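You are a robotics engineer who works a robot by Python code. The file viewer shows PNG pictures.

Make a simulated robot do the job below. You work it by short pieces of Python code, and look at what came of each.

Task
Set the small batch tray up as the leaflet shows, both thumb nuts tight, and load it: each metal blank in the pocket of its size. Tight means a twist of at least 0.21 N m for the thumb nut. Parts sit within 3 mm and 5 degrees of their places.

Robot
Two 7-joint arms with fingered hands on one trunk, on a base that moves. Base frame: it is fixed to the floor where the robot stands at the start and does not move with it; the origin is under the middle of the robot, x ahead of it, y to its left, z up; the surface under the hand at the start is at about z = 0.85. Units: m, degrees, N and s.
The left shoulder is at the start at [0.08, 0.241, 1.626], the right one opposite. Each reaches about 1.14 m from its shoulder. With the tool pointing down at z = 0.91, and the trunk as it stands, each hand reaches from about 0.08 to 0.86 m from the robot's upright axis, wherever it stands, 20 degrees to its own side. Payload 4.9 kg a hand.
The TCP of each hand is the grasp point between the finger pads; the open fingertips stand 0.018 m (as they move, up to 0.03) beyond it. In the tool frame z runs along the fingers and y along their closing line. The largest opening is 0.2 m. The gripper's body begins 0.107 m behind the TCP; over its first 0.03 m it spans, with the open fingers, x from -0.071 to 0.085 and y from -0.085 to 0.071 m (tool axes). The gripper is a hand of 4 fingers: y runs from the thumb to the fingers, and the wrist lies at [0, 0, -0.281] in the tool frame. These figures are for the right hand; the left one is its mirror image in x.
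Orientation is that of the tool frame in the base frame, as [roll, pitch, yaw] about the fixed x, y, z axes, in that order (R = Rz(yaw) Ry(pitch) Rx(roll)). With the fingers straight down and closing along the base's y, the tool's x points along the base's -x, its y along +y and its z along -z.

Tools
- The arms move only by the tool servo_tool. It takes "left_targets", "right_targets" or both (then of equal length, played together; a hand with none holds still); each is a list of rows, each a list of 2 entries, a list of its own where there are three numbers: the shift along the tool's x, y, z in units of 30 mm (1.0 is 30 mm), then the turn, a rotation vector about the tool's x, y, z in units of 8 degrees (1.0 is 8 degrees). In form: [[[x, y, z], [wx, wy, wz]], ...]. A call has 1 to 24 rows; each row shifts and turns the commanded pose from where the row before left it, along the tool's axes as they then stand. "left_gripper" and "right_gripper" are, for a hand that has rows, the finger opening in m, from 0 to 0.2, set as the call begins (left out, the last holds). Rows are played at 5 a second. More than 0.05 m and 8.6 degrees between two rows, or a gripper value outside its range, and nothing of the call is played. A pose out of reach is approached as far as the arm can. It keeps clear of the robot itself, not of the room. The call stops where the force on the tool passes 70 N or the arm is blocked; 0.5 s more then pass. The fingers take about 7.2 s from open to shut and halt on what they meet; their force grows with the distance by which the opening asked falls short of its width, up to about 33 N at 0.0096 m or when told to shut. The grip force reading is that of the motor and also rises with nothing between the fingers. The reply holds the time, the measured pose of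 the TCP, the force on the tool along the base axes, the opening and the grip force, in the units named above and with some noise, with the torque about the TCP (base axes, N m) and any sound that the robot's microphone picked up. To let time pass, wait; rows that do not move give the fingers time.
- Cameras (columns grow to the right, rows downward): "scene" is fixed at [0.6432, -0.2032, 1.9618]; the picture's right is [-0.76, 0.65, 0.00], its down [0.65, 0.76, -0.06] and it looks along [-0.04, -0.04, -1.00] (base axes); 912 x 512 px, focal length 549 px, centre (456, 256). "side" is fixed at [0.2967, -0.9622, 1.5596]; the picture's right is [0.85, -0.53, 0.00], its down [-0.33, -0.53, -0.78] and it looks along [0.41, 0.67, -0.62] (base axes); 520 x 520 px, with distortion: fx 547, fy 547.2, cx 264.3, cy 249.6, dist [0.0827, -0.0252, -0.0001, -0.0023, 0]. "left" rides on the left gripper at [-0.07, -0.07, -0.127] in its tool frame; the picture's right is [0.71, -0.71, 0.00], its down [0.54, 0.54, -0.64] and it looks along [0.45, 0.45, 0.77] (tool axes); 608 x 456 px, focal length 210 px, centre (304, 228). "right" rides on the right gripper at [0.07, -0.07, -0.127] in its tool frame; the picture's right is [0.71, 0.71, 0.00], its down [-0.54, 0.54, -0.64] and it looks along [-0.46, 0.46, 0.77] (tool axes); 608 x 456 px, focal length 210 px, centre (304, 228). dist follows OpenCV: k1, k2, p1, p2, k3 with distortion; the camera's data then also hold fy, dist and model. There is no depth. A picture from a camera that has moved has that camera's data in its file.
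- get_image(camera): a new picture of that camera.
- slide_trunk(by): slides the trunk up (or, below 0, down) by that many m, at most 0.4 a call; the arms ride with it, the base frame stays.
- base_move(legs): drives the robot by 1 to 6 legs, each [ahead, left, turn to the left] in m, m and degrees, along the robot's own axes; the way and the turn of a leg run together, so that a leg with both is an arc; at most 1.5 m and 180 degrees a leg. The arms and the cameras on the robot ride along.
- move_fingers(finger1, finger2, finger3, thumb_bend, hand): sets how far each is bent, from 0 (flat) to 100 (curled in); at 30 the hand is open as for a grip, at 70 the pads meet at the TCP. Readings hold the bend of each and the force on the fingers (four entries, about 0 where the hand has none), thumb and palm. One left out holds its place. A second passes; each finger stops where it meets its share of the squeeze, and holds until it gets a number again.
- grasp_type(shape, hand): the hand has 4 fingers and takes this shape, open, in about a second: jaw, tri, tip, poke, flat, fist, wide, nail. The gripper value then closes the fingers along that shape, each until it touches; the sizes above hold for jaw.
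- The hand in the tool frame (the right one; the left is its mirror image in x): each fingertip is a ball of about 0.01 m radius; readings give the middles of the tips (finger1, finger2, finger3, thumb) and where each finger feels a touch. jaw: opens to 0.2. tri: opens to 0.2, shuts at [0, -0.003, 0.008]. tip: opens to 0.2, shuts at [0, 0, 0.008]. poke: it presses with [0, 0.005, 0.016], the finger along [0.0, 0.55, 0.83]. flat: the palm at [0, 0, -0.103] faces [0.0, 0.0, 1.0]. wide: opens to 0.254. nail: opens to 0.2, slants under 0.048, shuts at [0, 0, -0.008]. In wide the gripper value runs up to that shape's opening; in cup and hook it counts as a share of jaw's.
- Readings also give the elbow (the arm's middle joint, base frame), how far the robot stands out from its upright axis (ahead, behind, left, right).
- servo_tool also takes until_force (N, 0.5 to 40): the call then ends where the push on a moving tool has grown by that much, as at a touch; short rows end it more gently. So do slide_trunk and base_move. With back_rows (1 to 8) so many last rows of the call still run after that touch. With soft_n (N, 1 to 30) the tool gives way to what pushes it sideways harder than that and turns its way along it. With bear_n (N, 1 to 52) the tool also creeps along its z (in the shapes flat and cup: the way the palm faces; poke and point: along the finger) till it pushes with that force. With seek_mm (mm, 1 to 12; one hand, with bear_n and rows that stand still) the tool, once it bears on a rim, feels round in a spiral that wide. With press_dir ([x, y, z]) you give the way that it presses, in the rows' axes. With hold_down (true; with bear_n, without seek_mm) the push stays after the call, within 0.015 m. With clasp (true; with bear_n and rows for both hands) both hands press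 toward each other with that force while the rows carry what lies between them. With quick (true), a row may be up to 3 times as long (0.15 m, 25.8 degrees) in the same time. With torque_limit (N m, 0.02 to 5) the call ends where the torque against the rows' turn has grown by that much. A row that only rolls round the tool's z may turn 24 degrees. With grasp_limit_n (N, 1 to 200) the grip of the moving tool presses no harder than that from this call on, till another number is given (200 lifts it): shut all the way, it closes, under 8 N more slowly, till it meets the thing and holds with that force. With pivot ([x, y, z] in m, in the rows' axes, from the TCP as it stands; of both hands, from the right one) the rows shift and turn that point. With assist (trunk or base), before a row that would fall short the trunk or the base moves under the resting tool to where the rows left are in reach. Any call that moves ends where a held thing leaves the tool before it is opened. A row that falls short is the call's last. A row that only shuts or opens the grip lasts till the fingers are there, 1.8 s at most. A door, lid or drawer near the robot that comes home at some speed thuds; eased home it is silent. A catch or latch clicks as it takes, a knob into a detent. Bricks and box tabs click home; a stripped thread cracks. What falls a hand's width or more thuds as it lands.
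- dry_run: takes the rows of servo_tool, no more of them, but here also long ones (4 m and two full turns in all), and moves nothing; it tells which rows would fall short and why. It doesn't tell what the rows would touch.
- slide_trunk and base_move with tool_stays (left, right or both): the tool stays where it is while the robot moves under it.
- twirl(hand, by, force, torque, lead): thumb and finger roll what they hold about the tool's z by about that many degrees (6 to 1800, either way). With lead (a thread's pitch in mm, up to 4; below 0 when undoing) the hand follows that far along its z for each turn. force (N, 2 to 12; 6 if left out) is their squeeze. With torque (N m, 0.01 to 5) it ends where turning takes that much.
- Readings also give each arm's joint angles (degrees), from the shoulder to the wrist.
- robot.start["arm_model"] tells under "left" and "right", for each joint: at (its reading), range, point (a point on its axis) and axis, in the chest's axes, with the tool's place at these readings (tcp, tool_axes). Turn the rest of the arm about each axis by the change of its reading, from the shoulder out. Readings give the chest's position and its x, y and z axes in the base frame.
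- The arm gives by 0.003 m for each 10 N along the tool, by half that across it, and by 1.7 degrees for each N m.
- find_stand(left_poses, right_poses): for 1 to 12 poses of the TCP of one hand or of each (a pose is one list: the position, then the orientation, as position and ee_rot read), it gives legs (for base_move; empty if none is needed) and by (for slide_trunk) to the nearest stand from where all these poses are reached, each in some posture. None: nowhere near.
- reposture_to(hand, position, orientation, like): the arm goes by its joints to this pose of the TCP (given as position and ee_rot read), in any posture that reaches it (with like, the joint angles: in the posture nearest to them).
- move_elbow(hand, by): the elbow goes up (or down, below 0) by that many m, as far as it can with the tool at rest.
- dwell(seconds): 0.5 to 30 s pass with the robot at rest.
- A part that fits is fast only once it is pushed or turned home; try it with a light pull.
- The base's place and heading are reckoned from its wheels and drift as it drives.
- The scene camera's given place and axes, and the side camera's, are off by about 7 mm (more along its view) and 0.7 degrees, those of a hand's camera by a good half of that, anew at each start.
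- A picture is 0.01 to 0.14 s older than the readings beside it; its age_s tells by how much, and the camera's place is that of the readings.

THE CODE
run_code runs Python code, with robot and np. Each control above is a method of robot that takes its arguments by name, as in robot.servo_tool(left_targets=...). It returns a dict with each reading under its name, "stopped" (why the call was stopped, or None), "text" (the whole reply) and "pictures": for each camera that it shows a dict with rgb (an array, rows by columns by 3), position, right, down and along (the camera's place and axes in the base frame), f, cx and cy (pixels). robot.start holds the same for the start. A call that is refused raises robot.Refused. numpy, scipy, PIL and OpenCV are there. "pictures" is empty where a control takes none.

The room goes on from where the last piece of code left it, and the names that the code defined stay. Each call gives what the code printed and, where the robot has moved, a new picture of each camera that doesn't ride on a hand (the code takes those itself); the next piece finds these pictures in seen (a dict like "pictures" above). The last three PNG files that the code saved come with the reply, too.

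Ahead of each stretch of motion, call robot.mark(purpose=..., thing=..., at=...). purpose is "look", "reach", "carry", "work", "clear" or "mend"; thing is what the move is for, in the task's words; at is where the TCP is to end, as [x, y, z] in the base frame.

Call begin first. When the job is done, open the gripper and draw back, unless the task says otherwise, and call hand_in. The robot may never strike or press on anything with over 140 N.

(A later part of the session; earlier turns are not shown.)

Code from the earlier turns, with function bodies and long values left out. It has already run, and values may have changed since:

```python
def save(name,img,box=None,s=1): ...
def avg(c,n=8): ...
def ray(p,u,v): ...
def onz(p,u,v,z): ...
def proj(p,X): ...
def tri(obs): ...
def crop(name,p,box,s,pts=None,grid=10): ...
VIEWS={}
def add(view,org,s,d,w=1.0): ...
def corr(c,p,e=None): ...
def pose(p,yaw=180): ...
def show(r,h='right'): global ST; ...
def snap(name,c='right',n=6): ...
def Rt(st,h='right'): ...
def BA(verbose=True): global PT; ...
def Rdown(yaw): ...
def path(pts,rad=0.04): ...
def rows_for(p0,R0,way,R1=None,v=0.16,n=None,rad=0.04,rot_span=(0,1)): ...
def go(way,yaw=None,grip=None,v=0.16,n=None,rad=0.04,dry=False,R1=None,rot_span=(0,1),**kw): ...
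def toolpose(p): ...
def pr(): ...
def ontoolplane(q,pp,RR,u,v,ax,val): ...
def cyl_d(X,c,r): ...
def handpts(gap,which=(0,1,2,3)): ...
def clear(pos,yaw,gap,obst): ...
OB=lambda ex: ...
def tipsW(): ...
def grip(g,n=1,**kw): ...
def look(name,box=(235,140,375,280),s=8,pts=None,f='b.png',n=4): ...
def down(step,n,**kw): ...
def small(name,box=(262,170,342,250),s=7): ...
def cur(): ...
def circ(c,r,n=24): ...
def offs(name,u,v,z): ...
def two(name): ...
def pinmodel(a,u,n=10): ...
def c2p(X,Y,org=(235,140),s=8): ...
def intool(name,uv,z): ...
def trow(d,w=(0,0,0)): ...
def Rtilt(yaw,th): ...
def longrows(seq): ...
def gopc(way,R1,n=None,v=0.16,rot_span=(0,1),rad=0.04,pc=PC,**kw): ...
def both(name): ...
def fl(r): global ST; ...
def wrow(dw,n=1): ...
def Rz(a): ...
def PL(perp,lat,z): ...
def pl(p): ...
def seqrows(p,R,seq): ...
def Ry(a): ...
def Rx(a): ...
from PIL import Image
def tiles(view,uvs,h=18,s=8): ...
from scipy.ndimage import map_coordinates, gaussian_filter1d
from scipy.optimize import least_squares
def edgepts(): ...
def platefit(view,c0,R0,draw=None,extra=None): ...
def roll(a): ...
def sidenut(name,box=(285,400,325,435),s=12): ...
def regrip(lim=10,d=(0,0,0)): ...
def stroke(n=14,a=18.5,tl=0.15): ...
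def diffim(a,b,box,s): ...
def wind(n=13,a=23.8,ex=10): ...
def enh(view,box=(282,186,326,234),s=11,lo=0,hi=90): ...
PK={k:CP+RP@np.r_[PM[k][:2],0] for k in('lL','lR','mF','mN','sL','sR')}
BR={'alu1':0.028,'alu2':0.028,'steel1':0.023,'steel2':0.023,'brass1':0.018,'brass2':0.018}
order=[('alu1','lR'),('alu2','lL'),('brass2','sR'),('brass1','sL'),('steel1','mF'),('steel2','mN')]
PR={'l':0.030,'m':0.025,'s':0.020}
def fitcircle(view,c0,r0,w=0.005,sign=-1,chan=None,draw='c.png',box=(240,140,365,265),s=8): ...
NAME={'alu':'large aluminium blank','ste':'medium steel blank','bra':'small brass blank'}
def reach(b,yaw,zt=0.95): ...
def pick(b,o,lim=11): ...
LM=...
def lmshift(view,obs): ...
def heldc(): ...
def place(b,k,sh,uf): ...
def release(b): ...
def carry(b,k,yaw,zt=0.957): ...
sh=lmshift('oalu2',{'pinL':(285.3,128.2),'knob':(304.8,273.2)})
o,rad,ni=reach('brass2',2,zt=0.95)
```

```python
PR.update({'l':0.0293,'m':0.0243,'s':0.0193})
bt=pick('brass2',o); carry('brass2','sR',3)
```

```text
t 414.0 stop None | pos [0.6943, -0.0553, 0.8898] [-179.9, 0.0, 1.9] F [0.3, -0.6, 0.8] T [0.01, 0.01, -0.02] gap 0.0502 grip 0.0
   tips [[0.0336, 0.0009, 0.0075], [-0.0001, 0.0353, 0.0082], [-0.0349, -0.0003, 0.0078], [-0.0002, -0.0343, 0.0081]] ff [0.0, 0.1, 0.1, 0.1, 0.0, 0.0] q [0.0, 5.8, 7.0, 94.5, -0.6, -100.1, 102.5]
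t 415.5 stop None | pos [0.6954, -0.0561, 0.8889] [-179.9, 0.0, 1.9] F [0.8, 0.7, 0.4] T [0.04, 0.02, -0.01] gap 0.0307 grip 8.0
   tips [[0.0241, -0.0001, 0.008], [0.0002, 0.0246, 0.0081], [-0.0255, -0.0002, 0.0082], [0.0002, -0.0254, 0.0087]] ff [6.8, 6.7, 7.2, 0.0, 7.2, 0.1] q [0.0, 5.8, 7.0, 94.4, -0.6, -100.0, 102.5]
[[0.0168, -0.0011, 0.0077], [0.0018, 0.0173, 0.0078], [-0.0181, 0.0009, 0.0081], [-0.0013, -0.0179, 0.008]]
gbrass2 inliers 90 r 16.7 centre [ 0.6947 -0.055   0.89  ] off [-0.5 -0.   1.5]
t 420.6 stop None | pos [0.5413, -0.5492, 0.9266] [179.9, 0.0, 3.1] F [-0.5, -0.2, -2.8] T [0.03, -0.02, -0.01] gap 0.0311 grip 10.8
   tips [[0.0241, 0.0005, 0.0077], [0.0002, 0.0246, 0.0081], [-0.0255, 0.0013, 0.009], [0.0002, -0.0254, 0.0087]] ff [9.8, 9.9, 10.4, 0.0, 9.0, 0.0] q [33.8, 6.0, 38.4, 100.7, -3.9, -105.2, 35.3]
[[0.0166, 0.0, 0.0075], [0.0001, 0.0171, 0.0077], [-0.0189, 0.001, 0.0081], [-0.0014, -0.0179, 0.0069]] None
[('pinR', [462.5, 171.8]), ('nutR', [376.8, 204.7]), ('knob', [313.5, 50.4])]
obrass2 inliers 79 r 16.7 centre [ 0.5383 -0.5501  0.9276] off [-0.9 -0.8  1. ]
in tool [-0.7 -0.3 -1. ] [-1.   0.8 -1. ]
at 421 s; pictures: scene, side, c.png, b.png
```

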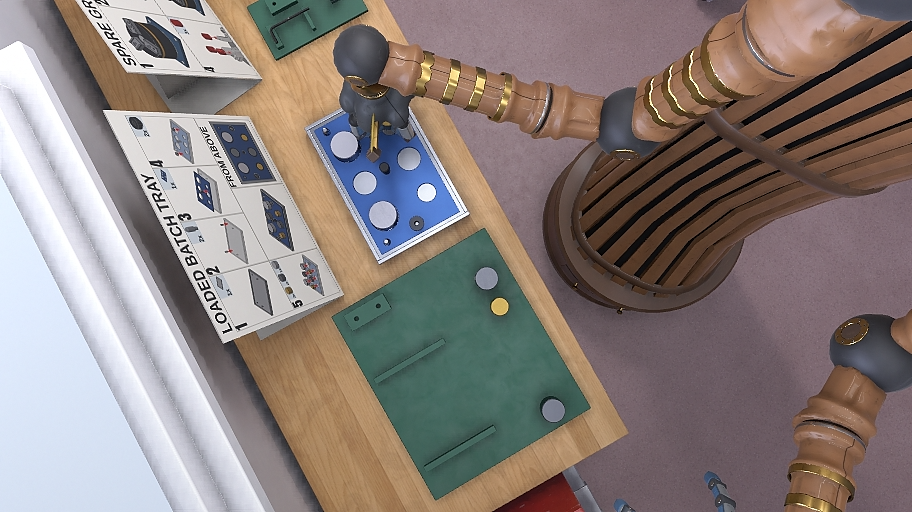

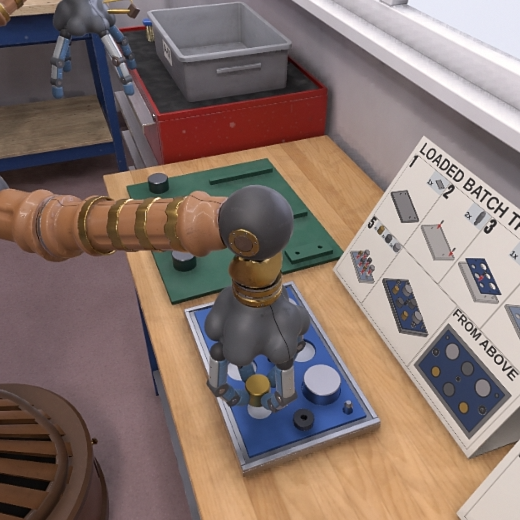

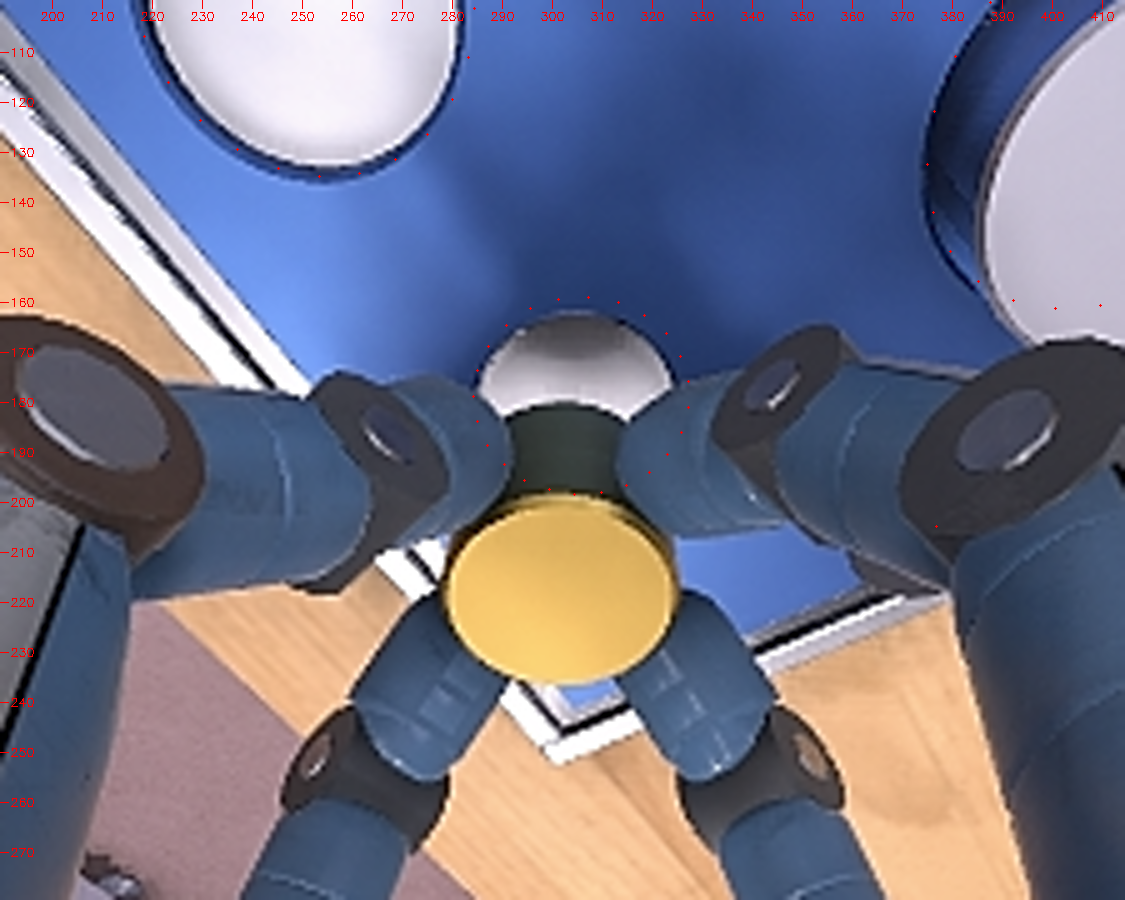

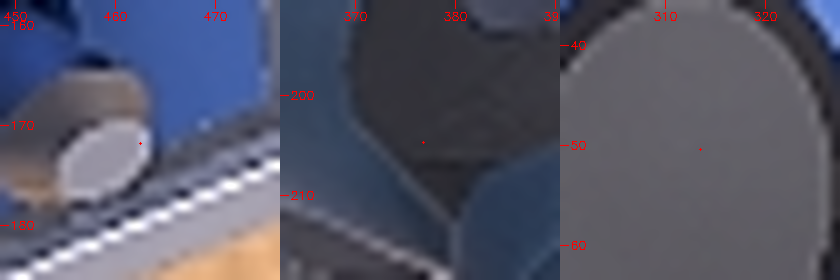

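```python
def pocketfit(view,k,r0,span=62):
    p=VIEWS[view][1]; q=corr('right',p); f=p['rgb'].astype(float); g=np.log((f[...,0]+12)/(f[...,2]+12))*100
    c=np.r_[PK[k][:2],0.871]; v=q['position'][:2]-c[:2]; a0=np.arctan2(v[1],v[0]); A=a0+np.radians(np.arange(-span,span+1,4)); D=np.c_[np.cos(A),np.sin(A),0*A]
    for ww in (0.005,0.002):
        rs=np.arange(r0-ww,r0+ww,0.0001); X=[]
        for d in D:
            uv=proj(q,c+rs[:,None]*d); gr=-gaussian_filter1d(map_coordinates(g,[uv[:,1],uv[:,0]],order=1),5,order=1); j=gr.argmax()
            if gr[j]>0.6 and 0<j<len(rs)-1: X.append((c+rs[j]*d)[:2])
        X=np.array(X)
        s=least_squares(lambda x:np.r_[(np.linalg.norm(X-x[:2],axis=1)-x[2])/0.0003,(x[2]-r0)/0.0003],np.r_[c[:2],r0],loss='cauchy',x_scale=0.001); c[:2]=s.x[:2]
    print('pocket',k,'n',len(X),'r',round(s.x[2]*1000,1),'shift',((c-PK[k])*1000).round(1)[:2],'med',np.median(np.abs(s.fun)).round(2))
    crop('b.png',q,(255,135,350,250),8,pts=proj(q,np.r_[np.c_[X,np.full(len(X),c[2])],[c]]))
    return np.r_[(c-PK[k])[:2],0]
sh=pocketfit('obrass2','sR',0.019); sh2=lmshift('obrass2',{'pinR':(458.9,173.4)})
```

```text
pocket sR n 32 r 18.1 shift [-1.5 -0.1] med 0.55
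shift [-2.6  0.4 -0. ] [ 0. -0. -0.]
at 421 s; pictures: b.png
```

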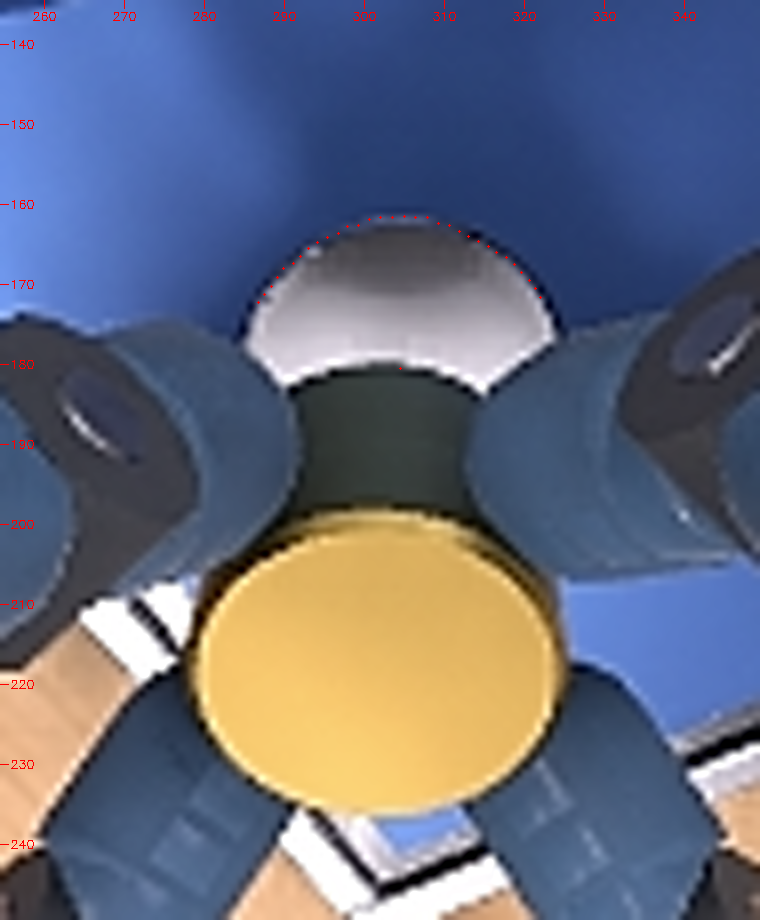

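```python
place('brass2','sR',np.array([-0.0018,-0.0002,0]),6)
```

```text
corr [  3.5  -0.8 -25.8] [-0.0009 -0.0004  0.029 ]
t 422.0 stop None | pos [0.5448, -0.5488, 0.9056] [179.8, 0.0, 3.0] F [0.2, 0.6, -2.2] T [0.03, -0.01, 0.06] gap 0.0312 grip 11.3
   tips [[0.0241, 0.0005, 0.0077], [0.0002, 0.0246, 0.0081], [-0.0251, 0.0017, 0.0075], [0.0003, -0.0248, 0.0076]] ff [10.5, 10.1, 11.1, 0.0, 9.1, 0.0] q [33.7, 6.1, 38.3, 97.8, -3.8, -102.3, 35.8]
t 423.9 stop stopped in row 7 (right hand): the force on the tool changed by as much as was asked; the commanded pose now lies on the row's line, as far along as the tool got | pos [0.5452, -0.5498, 0.8981] [179.8, 0.0, 3.0] F [-1.6, 0.3, -0.9] T [-0.02, 0.01, 0.02] gap 0.0315 grip 10.7
   tips [[0.0241, 0.0005, 0.0077], [-0.0005, 0.0253, 0.0084], [-0.0261, 0.001, 0.0077], [0.0003, -0.0248, 0.0076]] ff [10.6, 10.0, 10.7, 0.0, 8.6, 0.1] q [33.7, 6.0, 38.3, 96.8, -3.8, -101.2, 35.8]
[[0.0166, 0.0012, 0.0078], [-0.0004, 0.0185, 0.0079], [-0.0187, 0.0025, 0.0084], [-0.0013, -0.017, 0.0082]] None [ 0.5454 -0.5504  0.898 ]
at 424 s; pictures: scene, side, c.png, a.png
```

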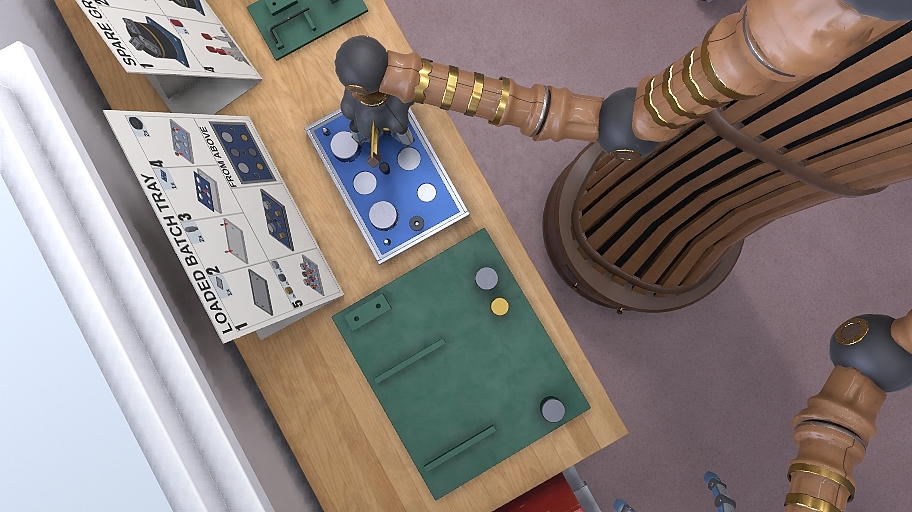

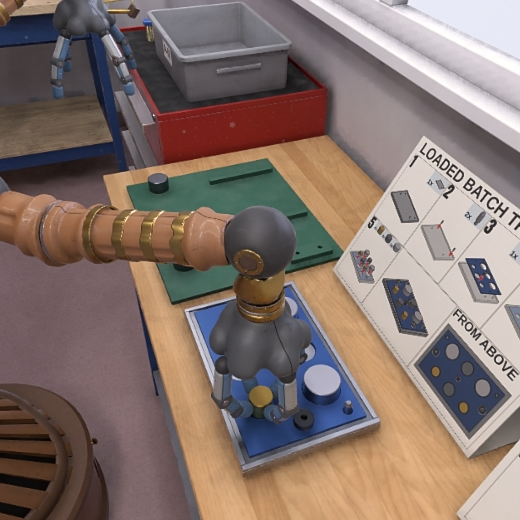

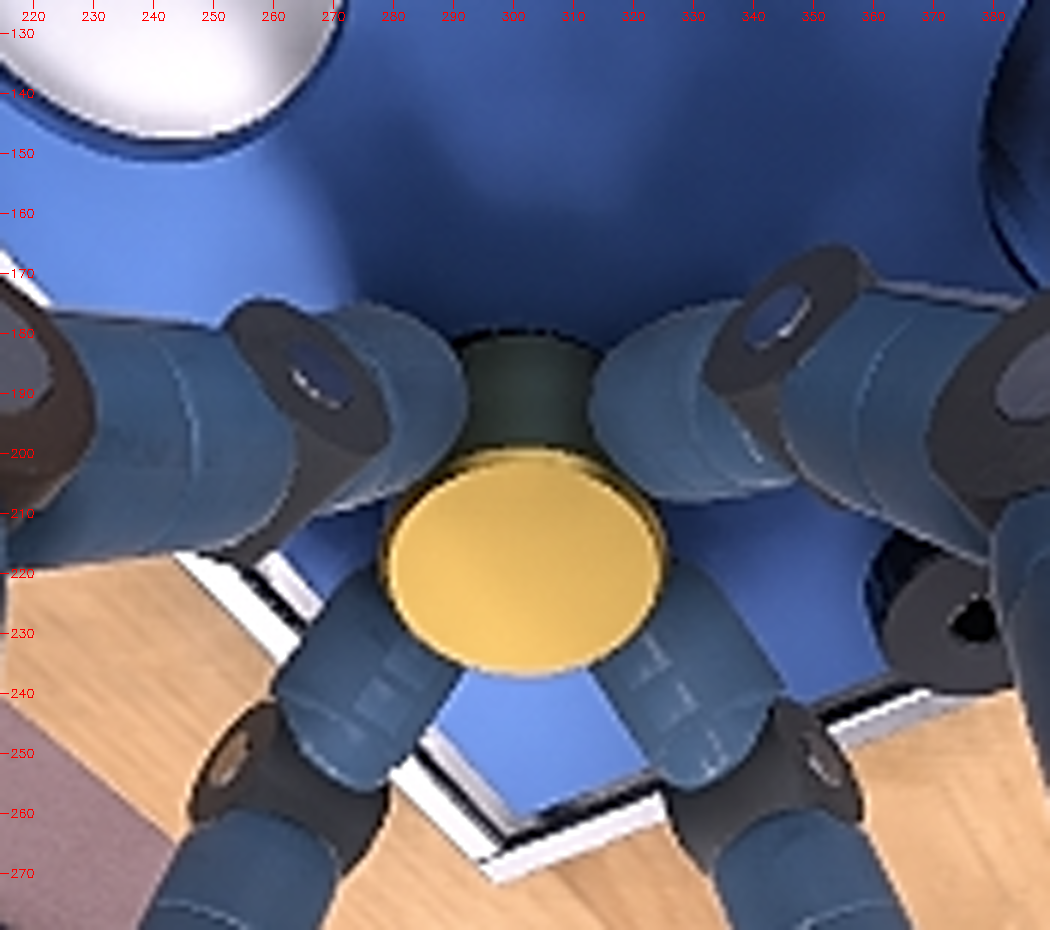

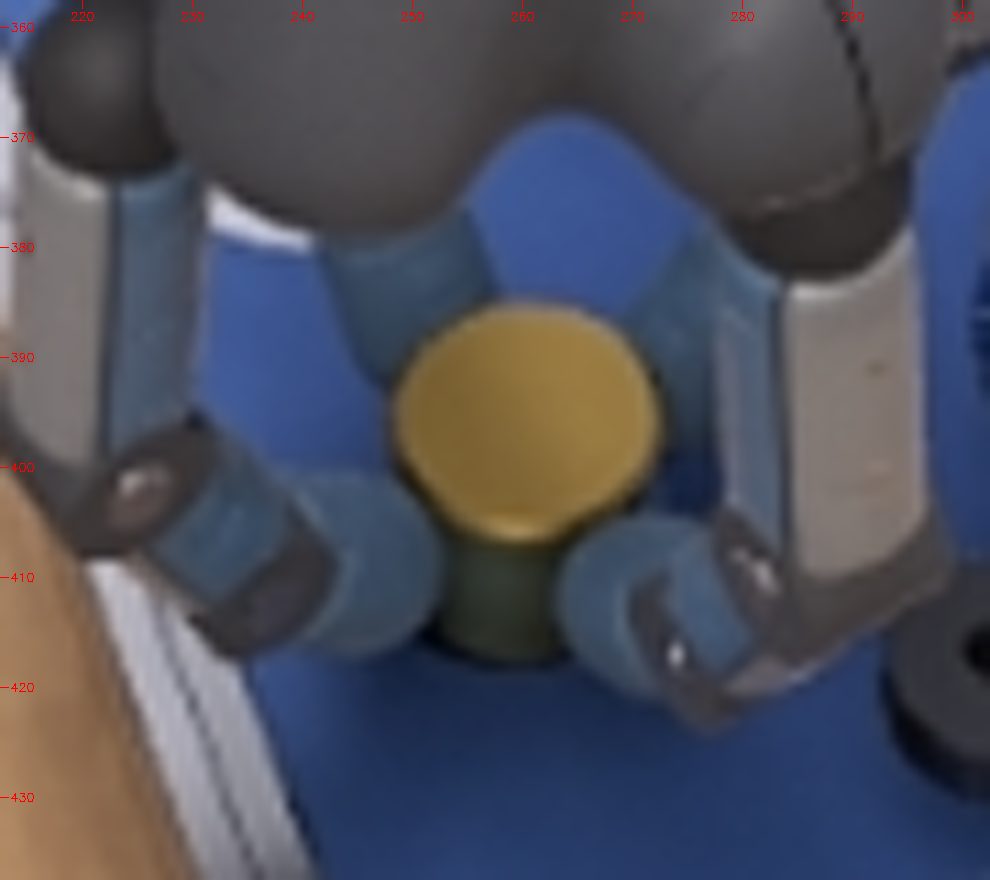

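```python
r=show(robot.servo_tool(right_targets=wrow([-0.001,0.0002,-0.0003],1)+wrow([0,0,-0.009],6),until_force=7)); print(r.get('heard'),cur()[0])
def chk(b,k):
    q=look('p2'+b,box=(215,125,390,280),s=6,f='c.png',n=3)
    ps=snap('sp2'+b,'side',3); q2=corr('side',ps); c=proj(q2,PK[k])[0].astype(int)
    crop('a.png',q2,(c[0]-45,c[1]-50,c[0]+45,c[1]+30),11)
chk('brass2','sR')
```

```text
t 425.3 stop stopped in row 5 (right hand): the force on the tool changed by as much as was asked; the commanded pose now lies on the row's line, as far along as the tool got | pos [0.5435, -0.5511, 0.8955] [179.9, 0.0, 3.0] F [0.2, 1.4, -2.8] T [0.04, 0.0, 0.01] gap 0.0316 grip 10.1
   tips [[0.0241, 0.0005, 0.0077], [-0.0005, 0.0253, 0.0084], [-0.0261, 0.001, 0.0077], [-0.0001, -0.0249, 0.0082]] ff [10.6, 10.1, 10.9, 0.0, 8.9, 0.1] q [33.7, 5.9, 38.3, 96.7, -3.7, -101.0, 35.8]
None [ 0.5441 -0.5512  0.8956]
at 425 s; pictures: scene, side, c.png, a.png
```

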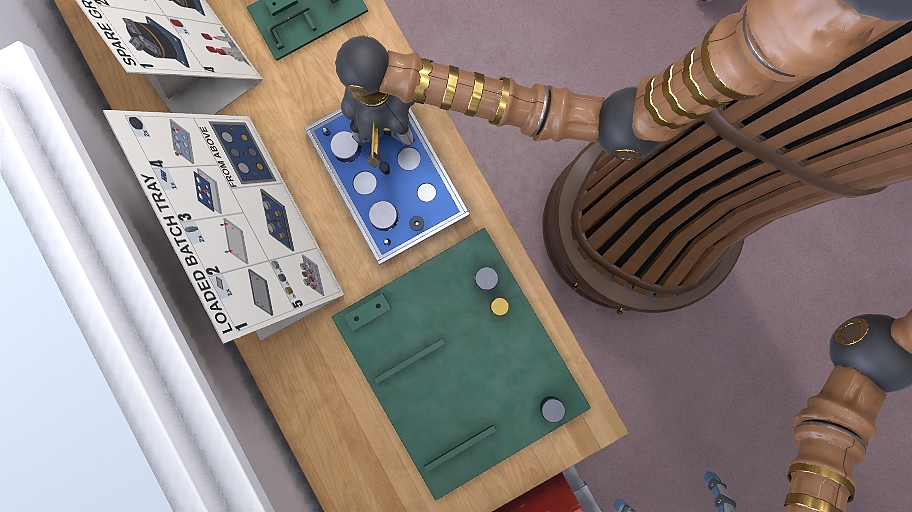

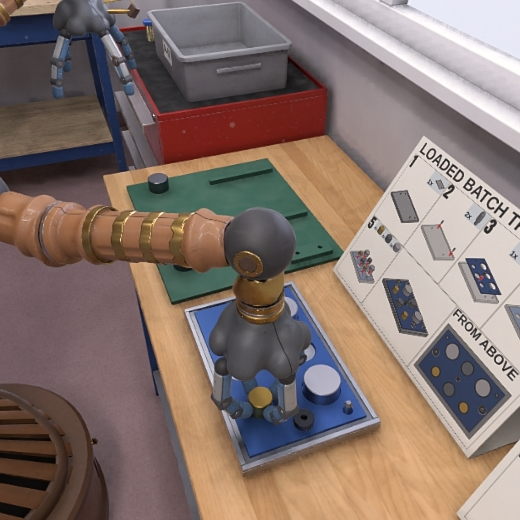

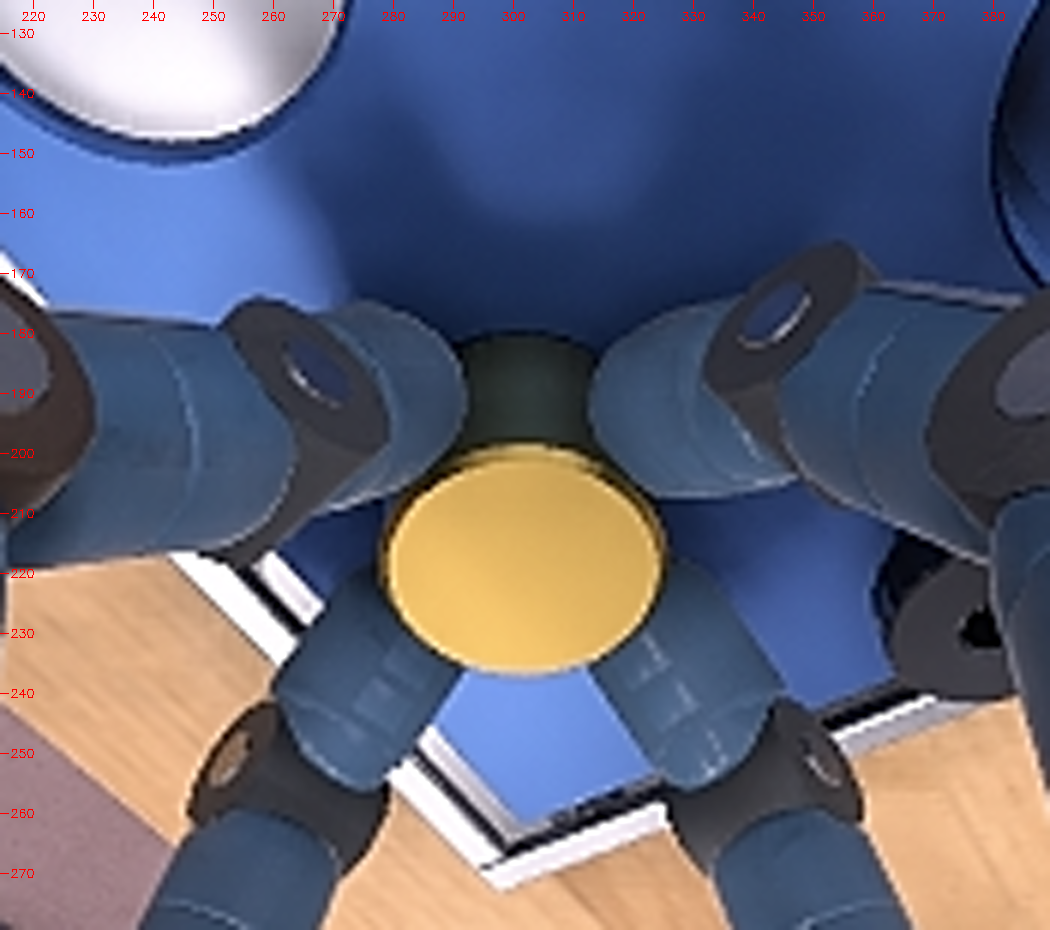

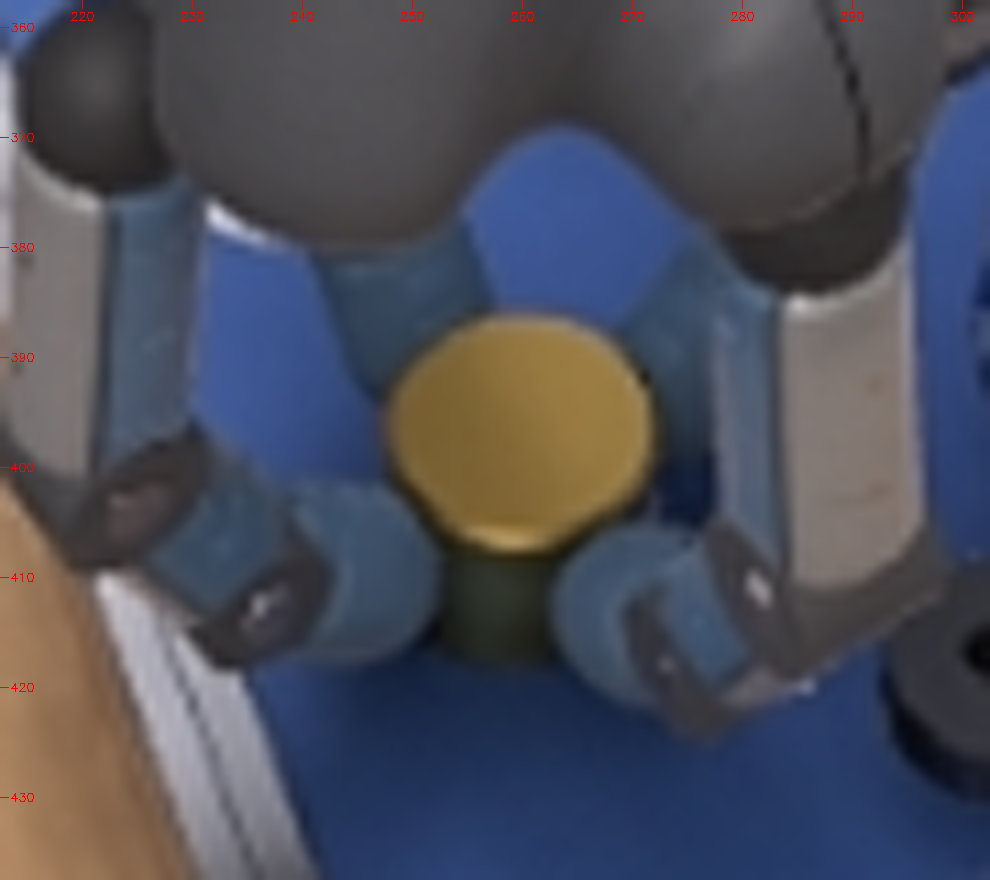

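```python
release('brass2'); o,rad,ni=reach('brass1',30,zt=0.952)
def topfit(b,k,sv,cv_,r0):
    qs=[(corr(*VIEWS[v]),VIEWS[v][1]['rgb'].astype(float)[...,0]) for v in (sv,cv_)]
    out=[]
    for q,g in qs:
        c=np.r_[PK[k][:2],0.897]; A=np.radians(np.arange(0,360,6)); D=np.c_[np.cos(A),np.sin(A),0*A]
        for ww in (0.007,0.004,0.003):
            rs=np.arange(r0-ww,r0+ww,0.0001); X=[]
            for d in D:
                uv=proj(q,c+rs[:,None]*d); gr=-gaussian_filter1d(map_coordinates(g,[uv[:,1],uv[:,0]],order=1),8,order=1); j=gr.argmax()
                if gr[j]>0.4 and 0<j<len(rs)-1: X.append((c+rs[j]*d)[:2])
            X=np.array(X); s=least_squares(lambda x:(np.linalg.norm(X-x[:2],axis=1)-x[2])/0.0004,np.r_[c[:2],r0],loss='cauchy',x_scale=0.001); c[:2]=s.x[:2]
        out.append((q,*proj(q,c)[0]))
    P=tri(out)[0]; print(b,k,'top',P,'vs pocket',((P-PK[k])*1000).round(1)); return P
snap('sideX2','side',5); snap('sceneX2','scene',5)
for b,k in order[:3]: topfit(b,k,'sideX2','sceneX2',BR[b]-0.0013)
```

```text
t 426.6 stop None | pos [0.5452, -0.5505, 0.8966] [179.8, 0.0, 3.0] F [-0.6, 0.5, 0.8] T [0.0, -0.01, -0.01] gap 0.0454 grip 0.0
   tips [[0.0327, 0.0003, 0.0081], [-0.001, 0.0324, 0.0079], [-0.0321, -0.0009, 0.0076], [-0.0003, -0.0316, 0.0082]] ff [0.1, 0.1, 0.0, 0.0, 0.0, 0.0] q [33.7, 6.0, 38.4, 96.6, -3.7, -100.9, 35.8]
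None
t 430.9 stop None | pos [0.6098, -0.128, 0.9266] [-179.6, 0.2, 29.9] F [0.5, 1.3, 0.1] T [0.01, 0.02, -0.06] gap 0.0508 grip 0.1
   tips [[0.0351, 0.0001, 0.0073], [-0.0005, 0.0349, 0.0075], [-0.0342, 0.0003, 0.0078], [-0.0002, -0.0347, 0.0079]] ff [0.1, 0.0, 0.0, 0.0, 0.0, 0.0] q [5.9, -6.0, 6.8, 112.5, 1.1, -106.6, 69.2]
hbrass1 inliers 68 r 17.5 centre [ 0.6104 -0.1271  0.89  ] off [  0.9   1.8 -35.6]
alu1 lR top [ 0.6412 -0.5702  0.8959] vs pocket [ 2.4 -0.1 24.1]
alu2 lL top [ 0.6716 -0.4136  0.8955] vs pocket [ 2.7  0.3 23.7]
brass2 sR top [ 0.5466 -0.5495  0.8954] vs pocket [ 3.  -0.  23.6]
at 431 s; pictures: scene, side, c.png
```

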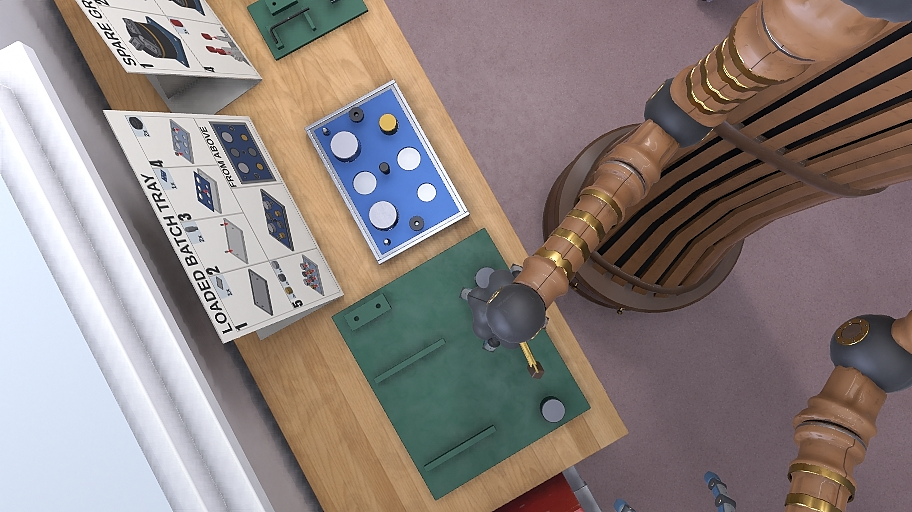

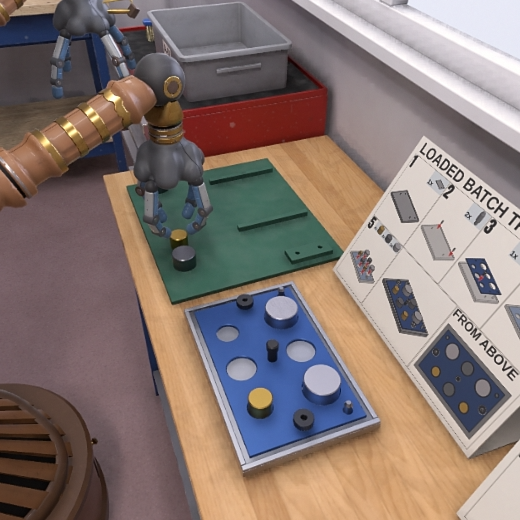

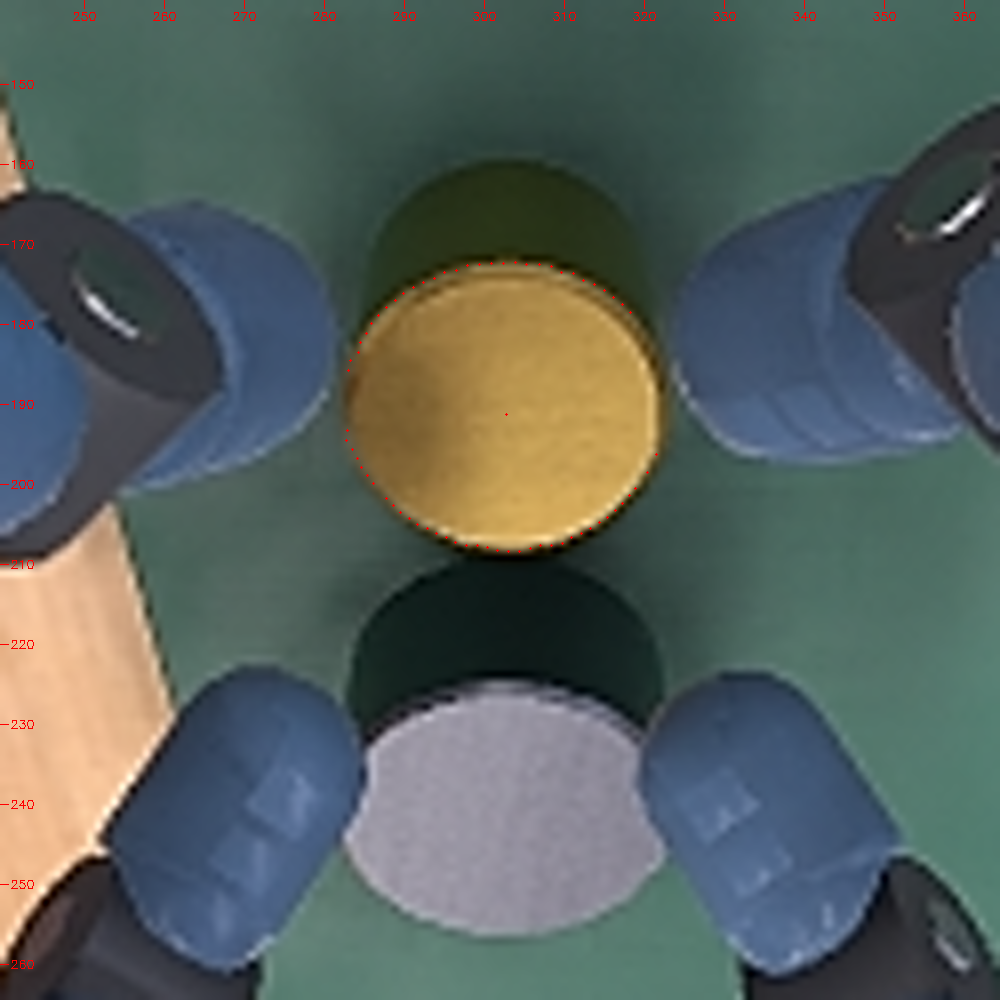

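```python
o=o-0.0009*np.array([np.cos(np.radians(75)),np.sin(np.radians(75)),0])
bt=pick('brass1',o); carry('brass1','sL',5); sh=pocketfit('obrass1','sL',0.0184)
```

```text
t 432.2 stop None | pos [0.6128, -0.1283, 0.8884] [-180.0, -0.1, 29.9] F [0.0, -0.1, 0.2] T [-0.01, 0.02, 0.01] gap 0.0508 grip 0.0
   tips [[0.0351, 0.0001, 0.0073], [-0.0005, 0.0349, 0.0075], [-0.0342, 0.0003, 0.0078], [-0.0002, -0.0347, 0.0079]] ff [0.0, 0.0, 0.1, 0.0, 0.0, 0.1] q [5.8, -6.5, 6.6, 107.6, 0.7, -101.0, 69.4]
t 433.9 stop None | pos [0.6125, -0.1286, 0.8881] [-180.0, -0.1, 29.9] F [0.7, -0.6, 1.0] T [0.02, 0.03, 0.0] gap 0.0339 grip 8.6
   tips [[0.0238, -0.0006, 0.0072], [0.0004, 0.0229, 0.008], [-0.0269, 0.0007, 0.0069], [-0.0002, -0.0277, 0.0092]] ff [6.3, 8.2, 6.5, 0.0, 7.8, 0.0] q [5.8, -6.6, 6.6, 107.6, 0.7, -100.9, 69.4]
[[0.0165, -0.0016, 0.0076], [0.0002, 0.016, 0.0083], [-0.0186, -0.001, 0.0074], [-0.0009, -0.0204, 0.0076]]
gbrass1 inliers 80 r 16.8 centre [ 0.6095 -0.1274  0.89  ] off [-2.1  0.7  1.8]
t 437.6 stop None | pos [0.5736, -0.3975, 0.9284] [-179.8, 0.0, 5.1] F [-0.7, 0.1, -2.2] T [-0.04, 0.02, 0.02] gap 0.0326 grip 10.7
   tips [[0.0233, -0.0004, 0.0078], [0.0004, 0.0229, 0.008], [-0.0264, 0.0001, 0.0068], [-0.0002, -0.0277, 0.0092]] ff [8.4, 11.2, 8.5, 0.0, 10.6, 0.0] q [23.5, -4.3, 26.7, 110.6, 2.2, -106.7, 56.7]
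[[0.016, -0.0004, 0.0088], [-0.0003, 0.0163, 0.0083], [-0.0187, 0.0002, 0.0068], [-0.0004, -0.0206, 0.0082]] None
[('pinR', [461.8, 278.5]), ('pinL', [437.8, 34.9]), ('nutR', [403.4, 291.1]), ('nutL', [325.3, 106.3]), ('knob', [384.2, 240.0])]
obrass1 inliers 81 r 16.8 centre [ 0.5729 -0.3983  0.9294] off [-1.7  1.2  1. ]
in tool [-1.3 -2.3 -1. ] [-1.6 -1.3 -1. ]
pocket sL n 32 r 18.3 shift [ 1.9 -0.7] med 0.27
at 438 s; pictures: scene, side, c.png, b.png
```

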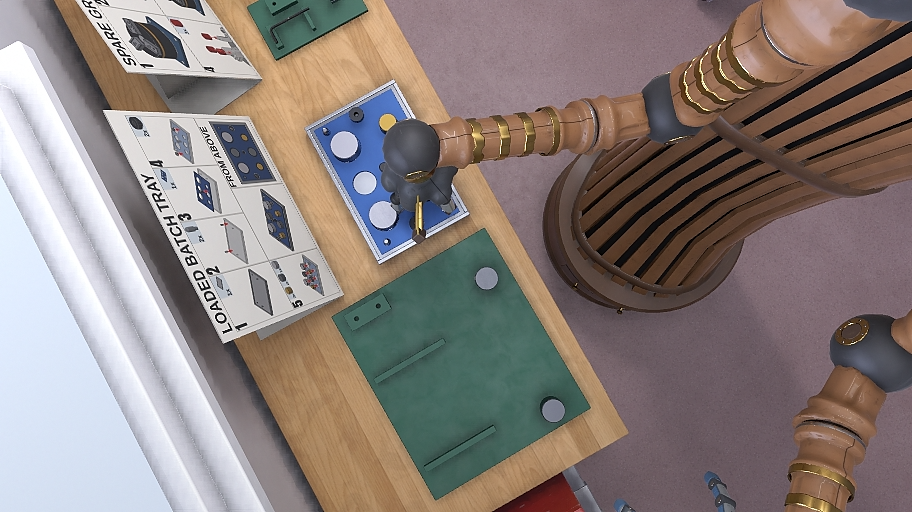

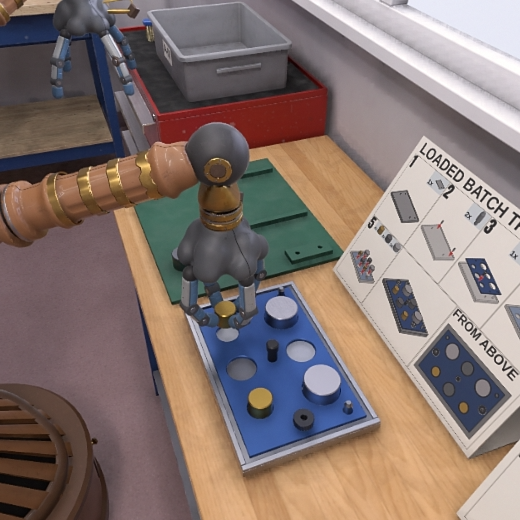

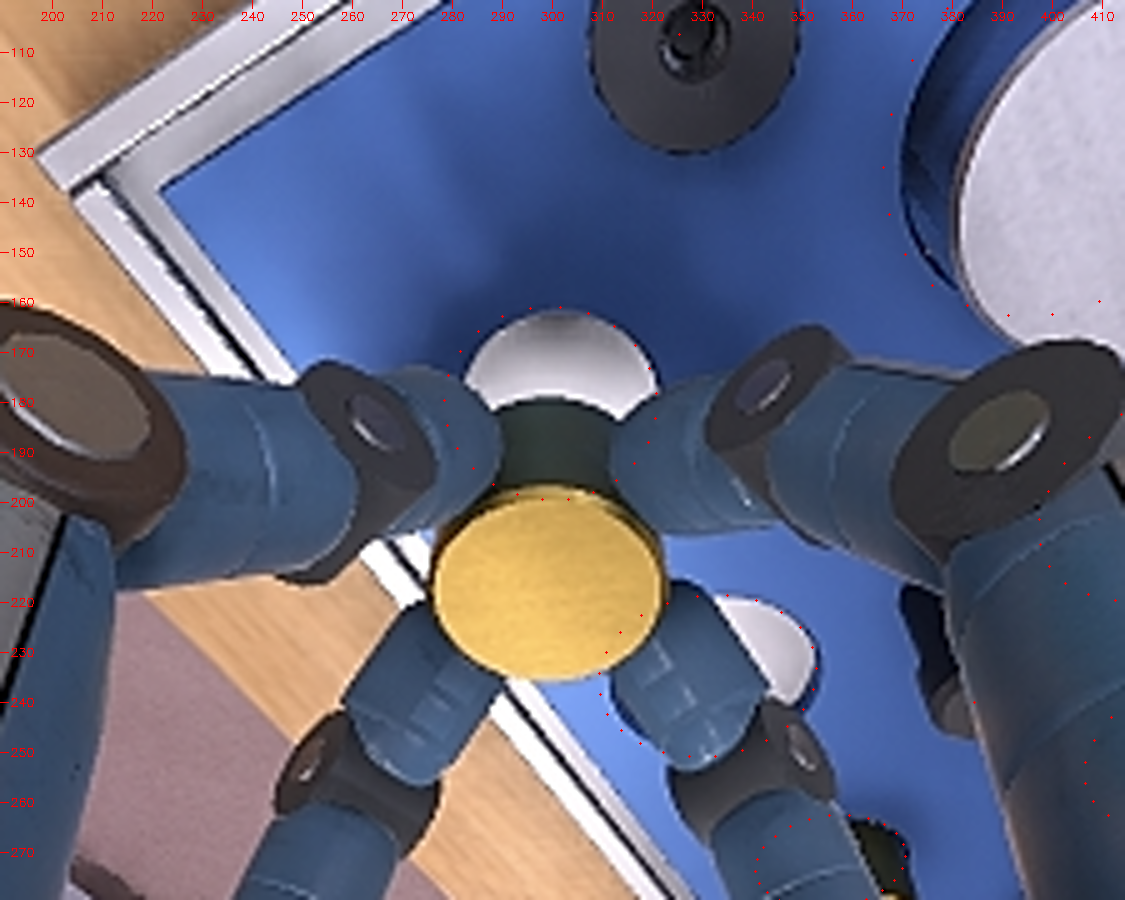

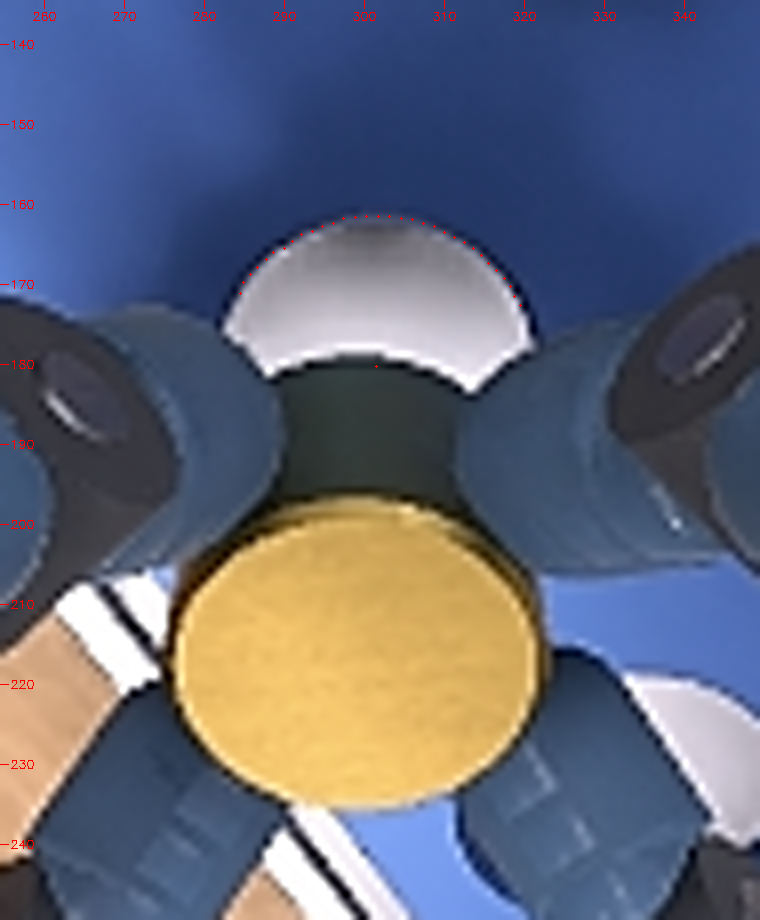

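```python
place('brass1','sL',sh*np.array([0.85,0.85,0]),8)
```

```text
corr [  1.6  -0.7 -27.6] [-0.0014 -0.0023  0.029 ]
t 438.9 stop None | pos [0.5735, -0.3973, 0.9061] [179.9, -0.3, 5.4] F [-0.2, -0.2, -2.8] T [0.01, -0.01, 0.05] gap 0.0326 grip 10.7
   tips [[0.0233, -0.0004, 0.0078], [0.0004, 0.0229, 0.008], [-0.0264, 0.0001, 0.0068], [-0.0002, -0.0277, 0.0092]] ff [8.2, 11.1, 8.4, 0.1, 10.7, 0.1] q [23.3, -5.0, 26.3, 108.1, 2.4, -103.2, 57.2]
t 441.2 stop stopped in row 9 (right hand): the force on the tool changed by as much as was asked; the commanded pose now lies on the row's line, as far along as the tool got | pos [0.5758, -0.3976, 0.8937] [179.9, -0.3, 5.4] F [-2.0, 0.7, -1.3] T [0.01, 0.04, -0.02] gap 0.032 grip 11.4
   tips [[0.0233, -0.0004, 0.0078], [0.0002, 0.0213, 0.008], [-0.0253, -0.0002, 0.008], [-0.0002, -0.0277, 0.0092]] ff [7.7, 11.7, 8.7, 0.1, 11.5, 0.1] q [23.4, -5.0, 26.3, 106.4, 2.4, -101.5, 57.1]
[[0.0157, -0.0013, 0.0077], [0.0, 0.0171, 0.0085], [-0.0191, 0.0001, 0.0079], [-0.0004, -0.0197, 0.0079]] None [ 0.5759 -0.3986  0.8938]
at 441 s; pictures: scene, side, c.png, a.png
```

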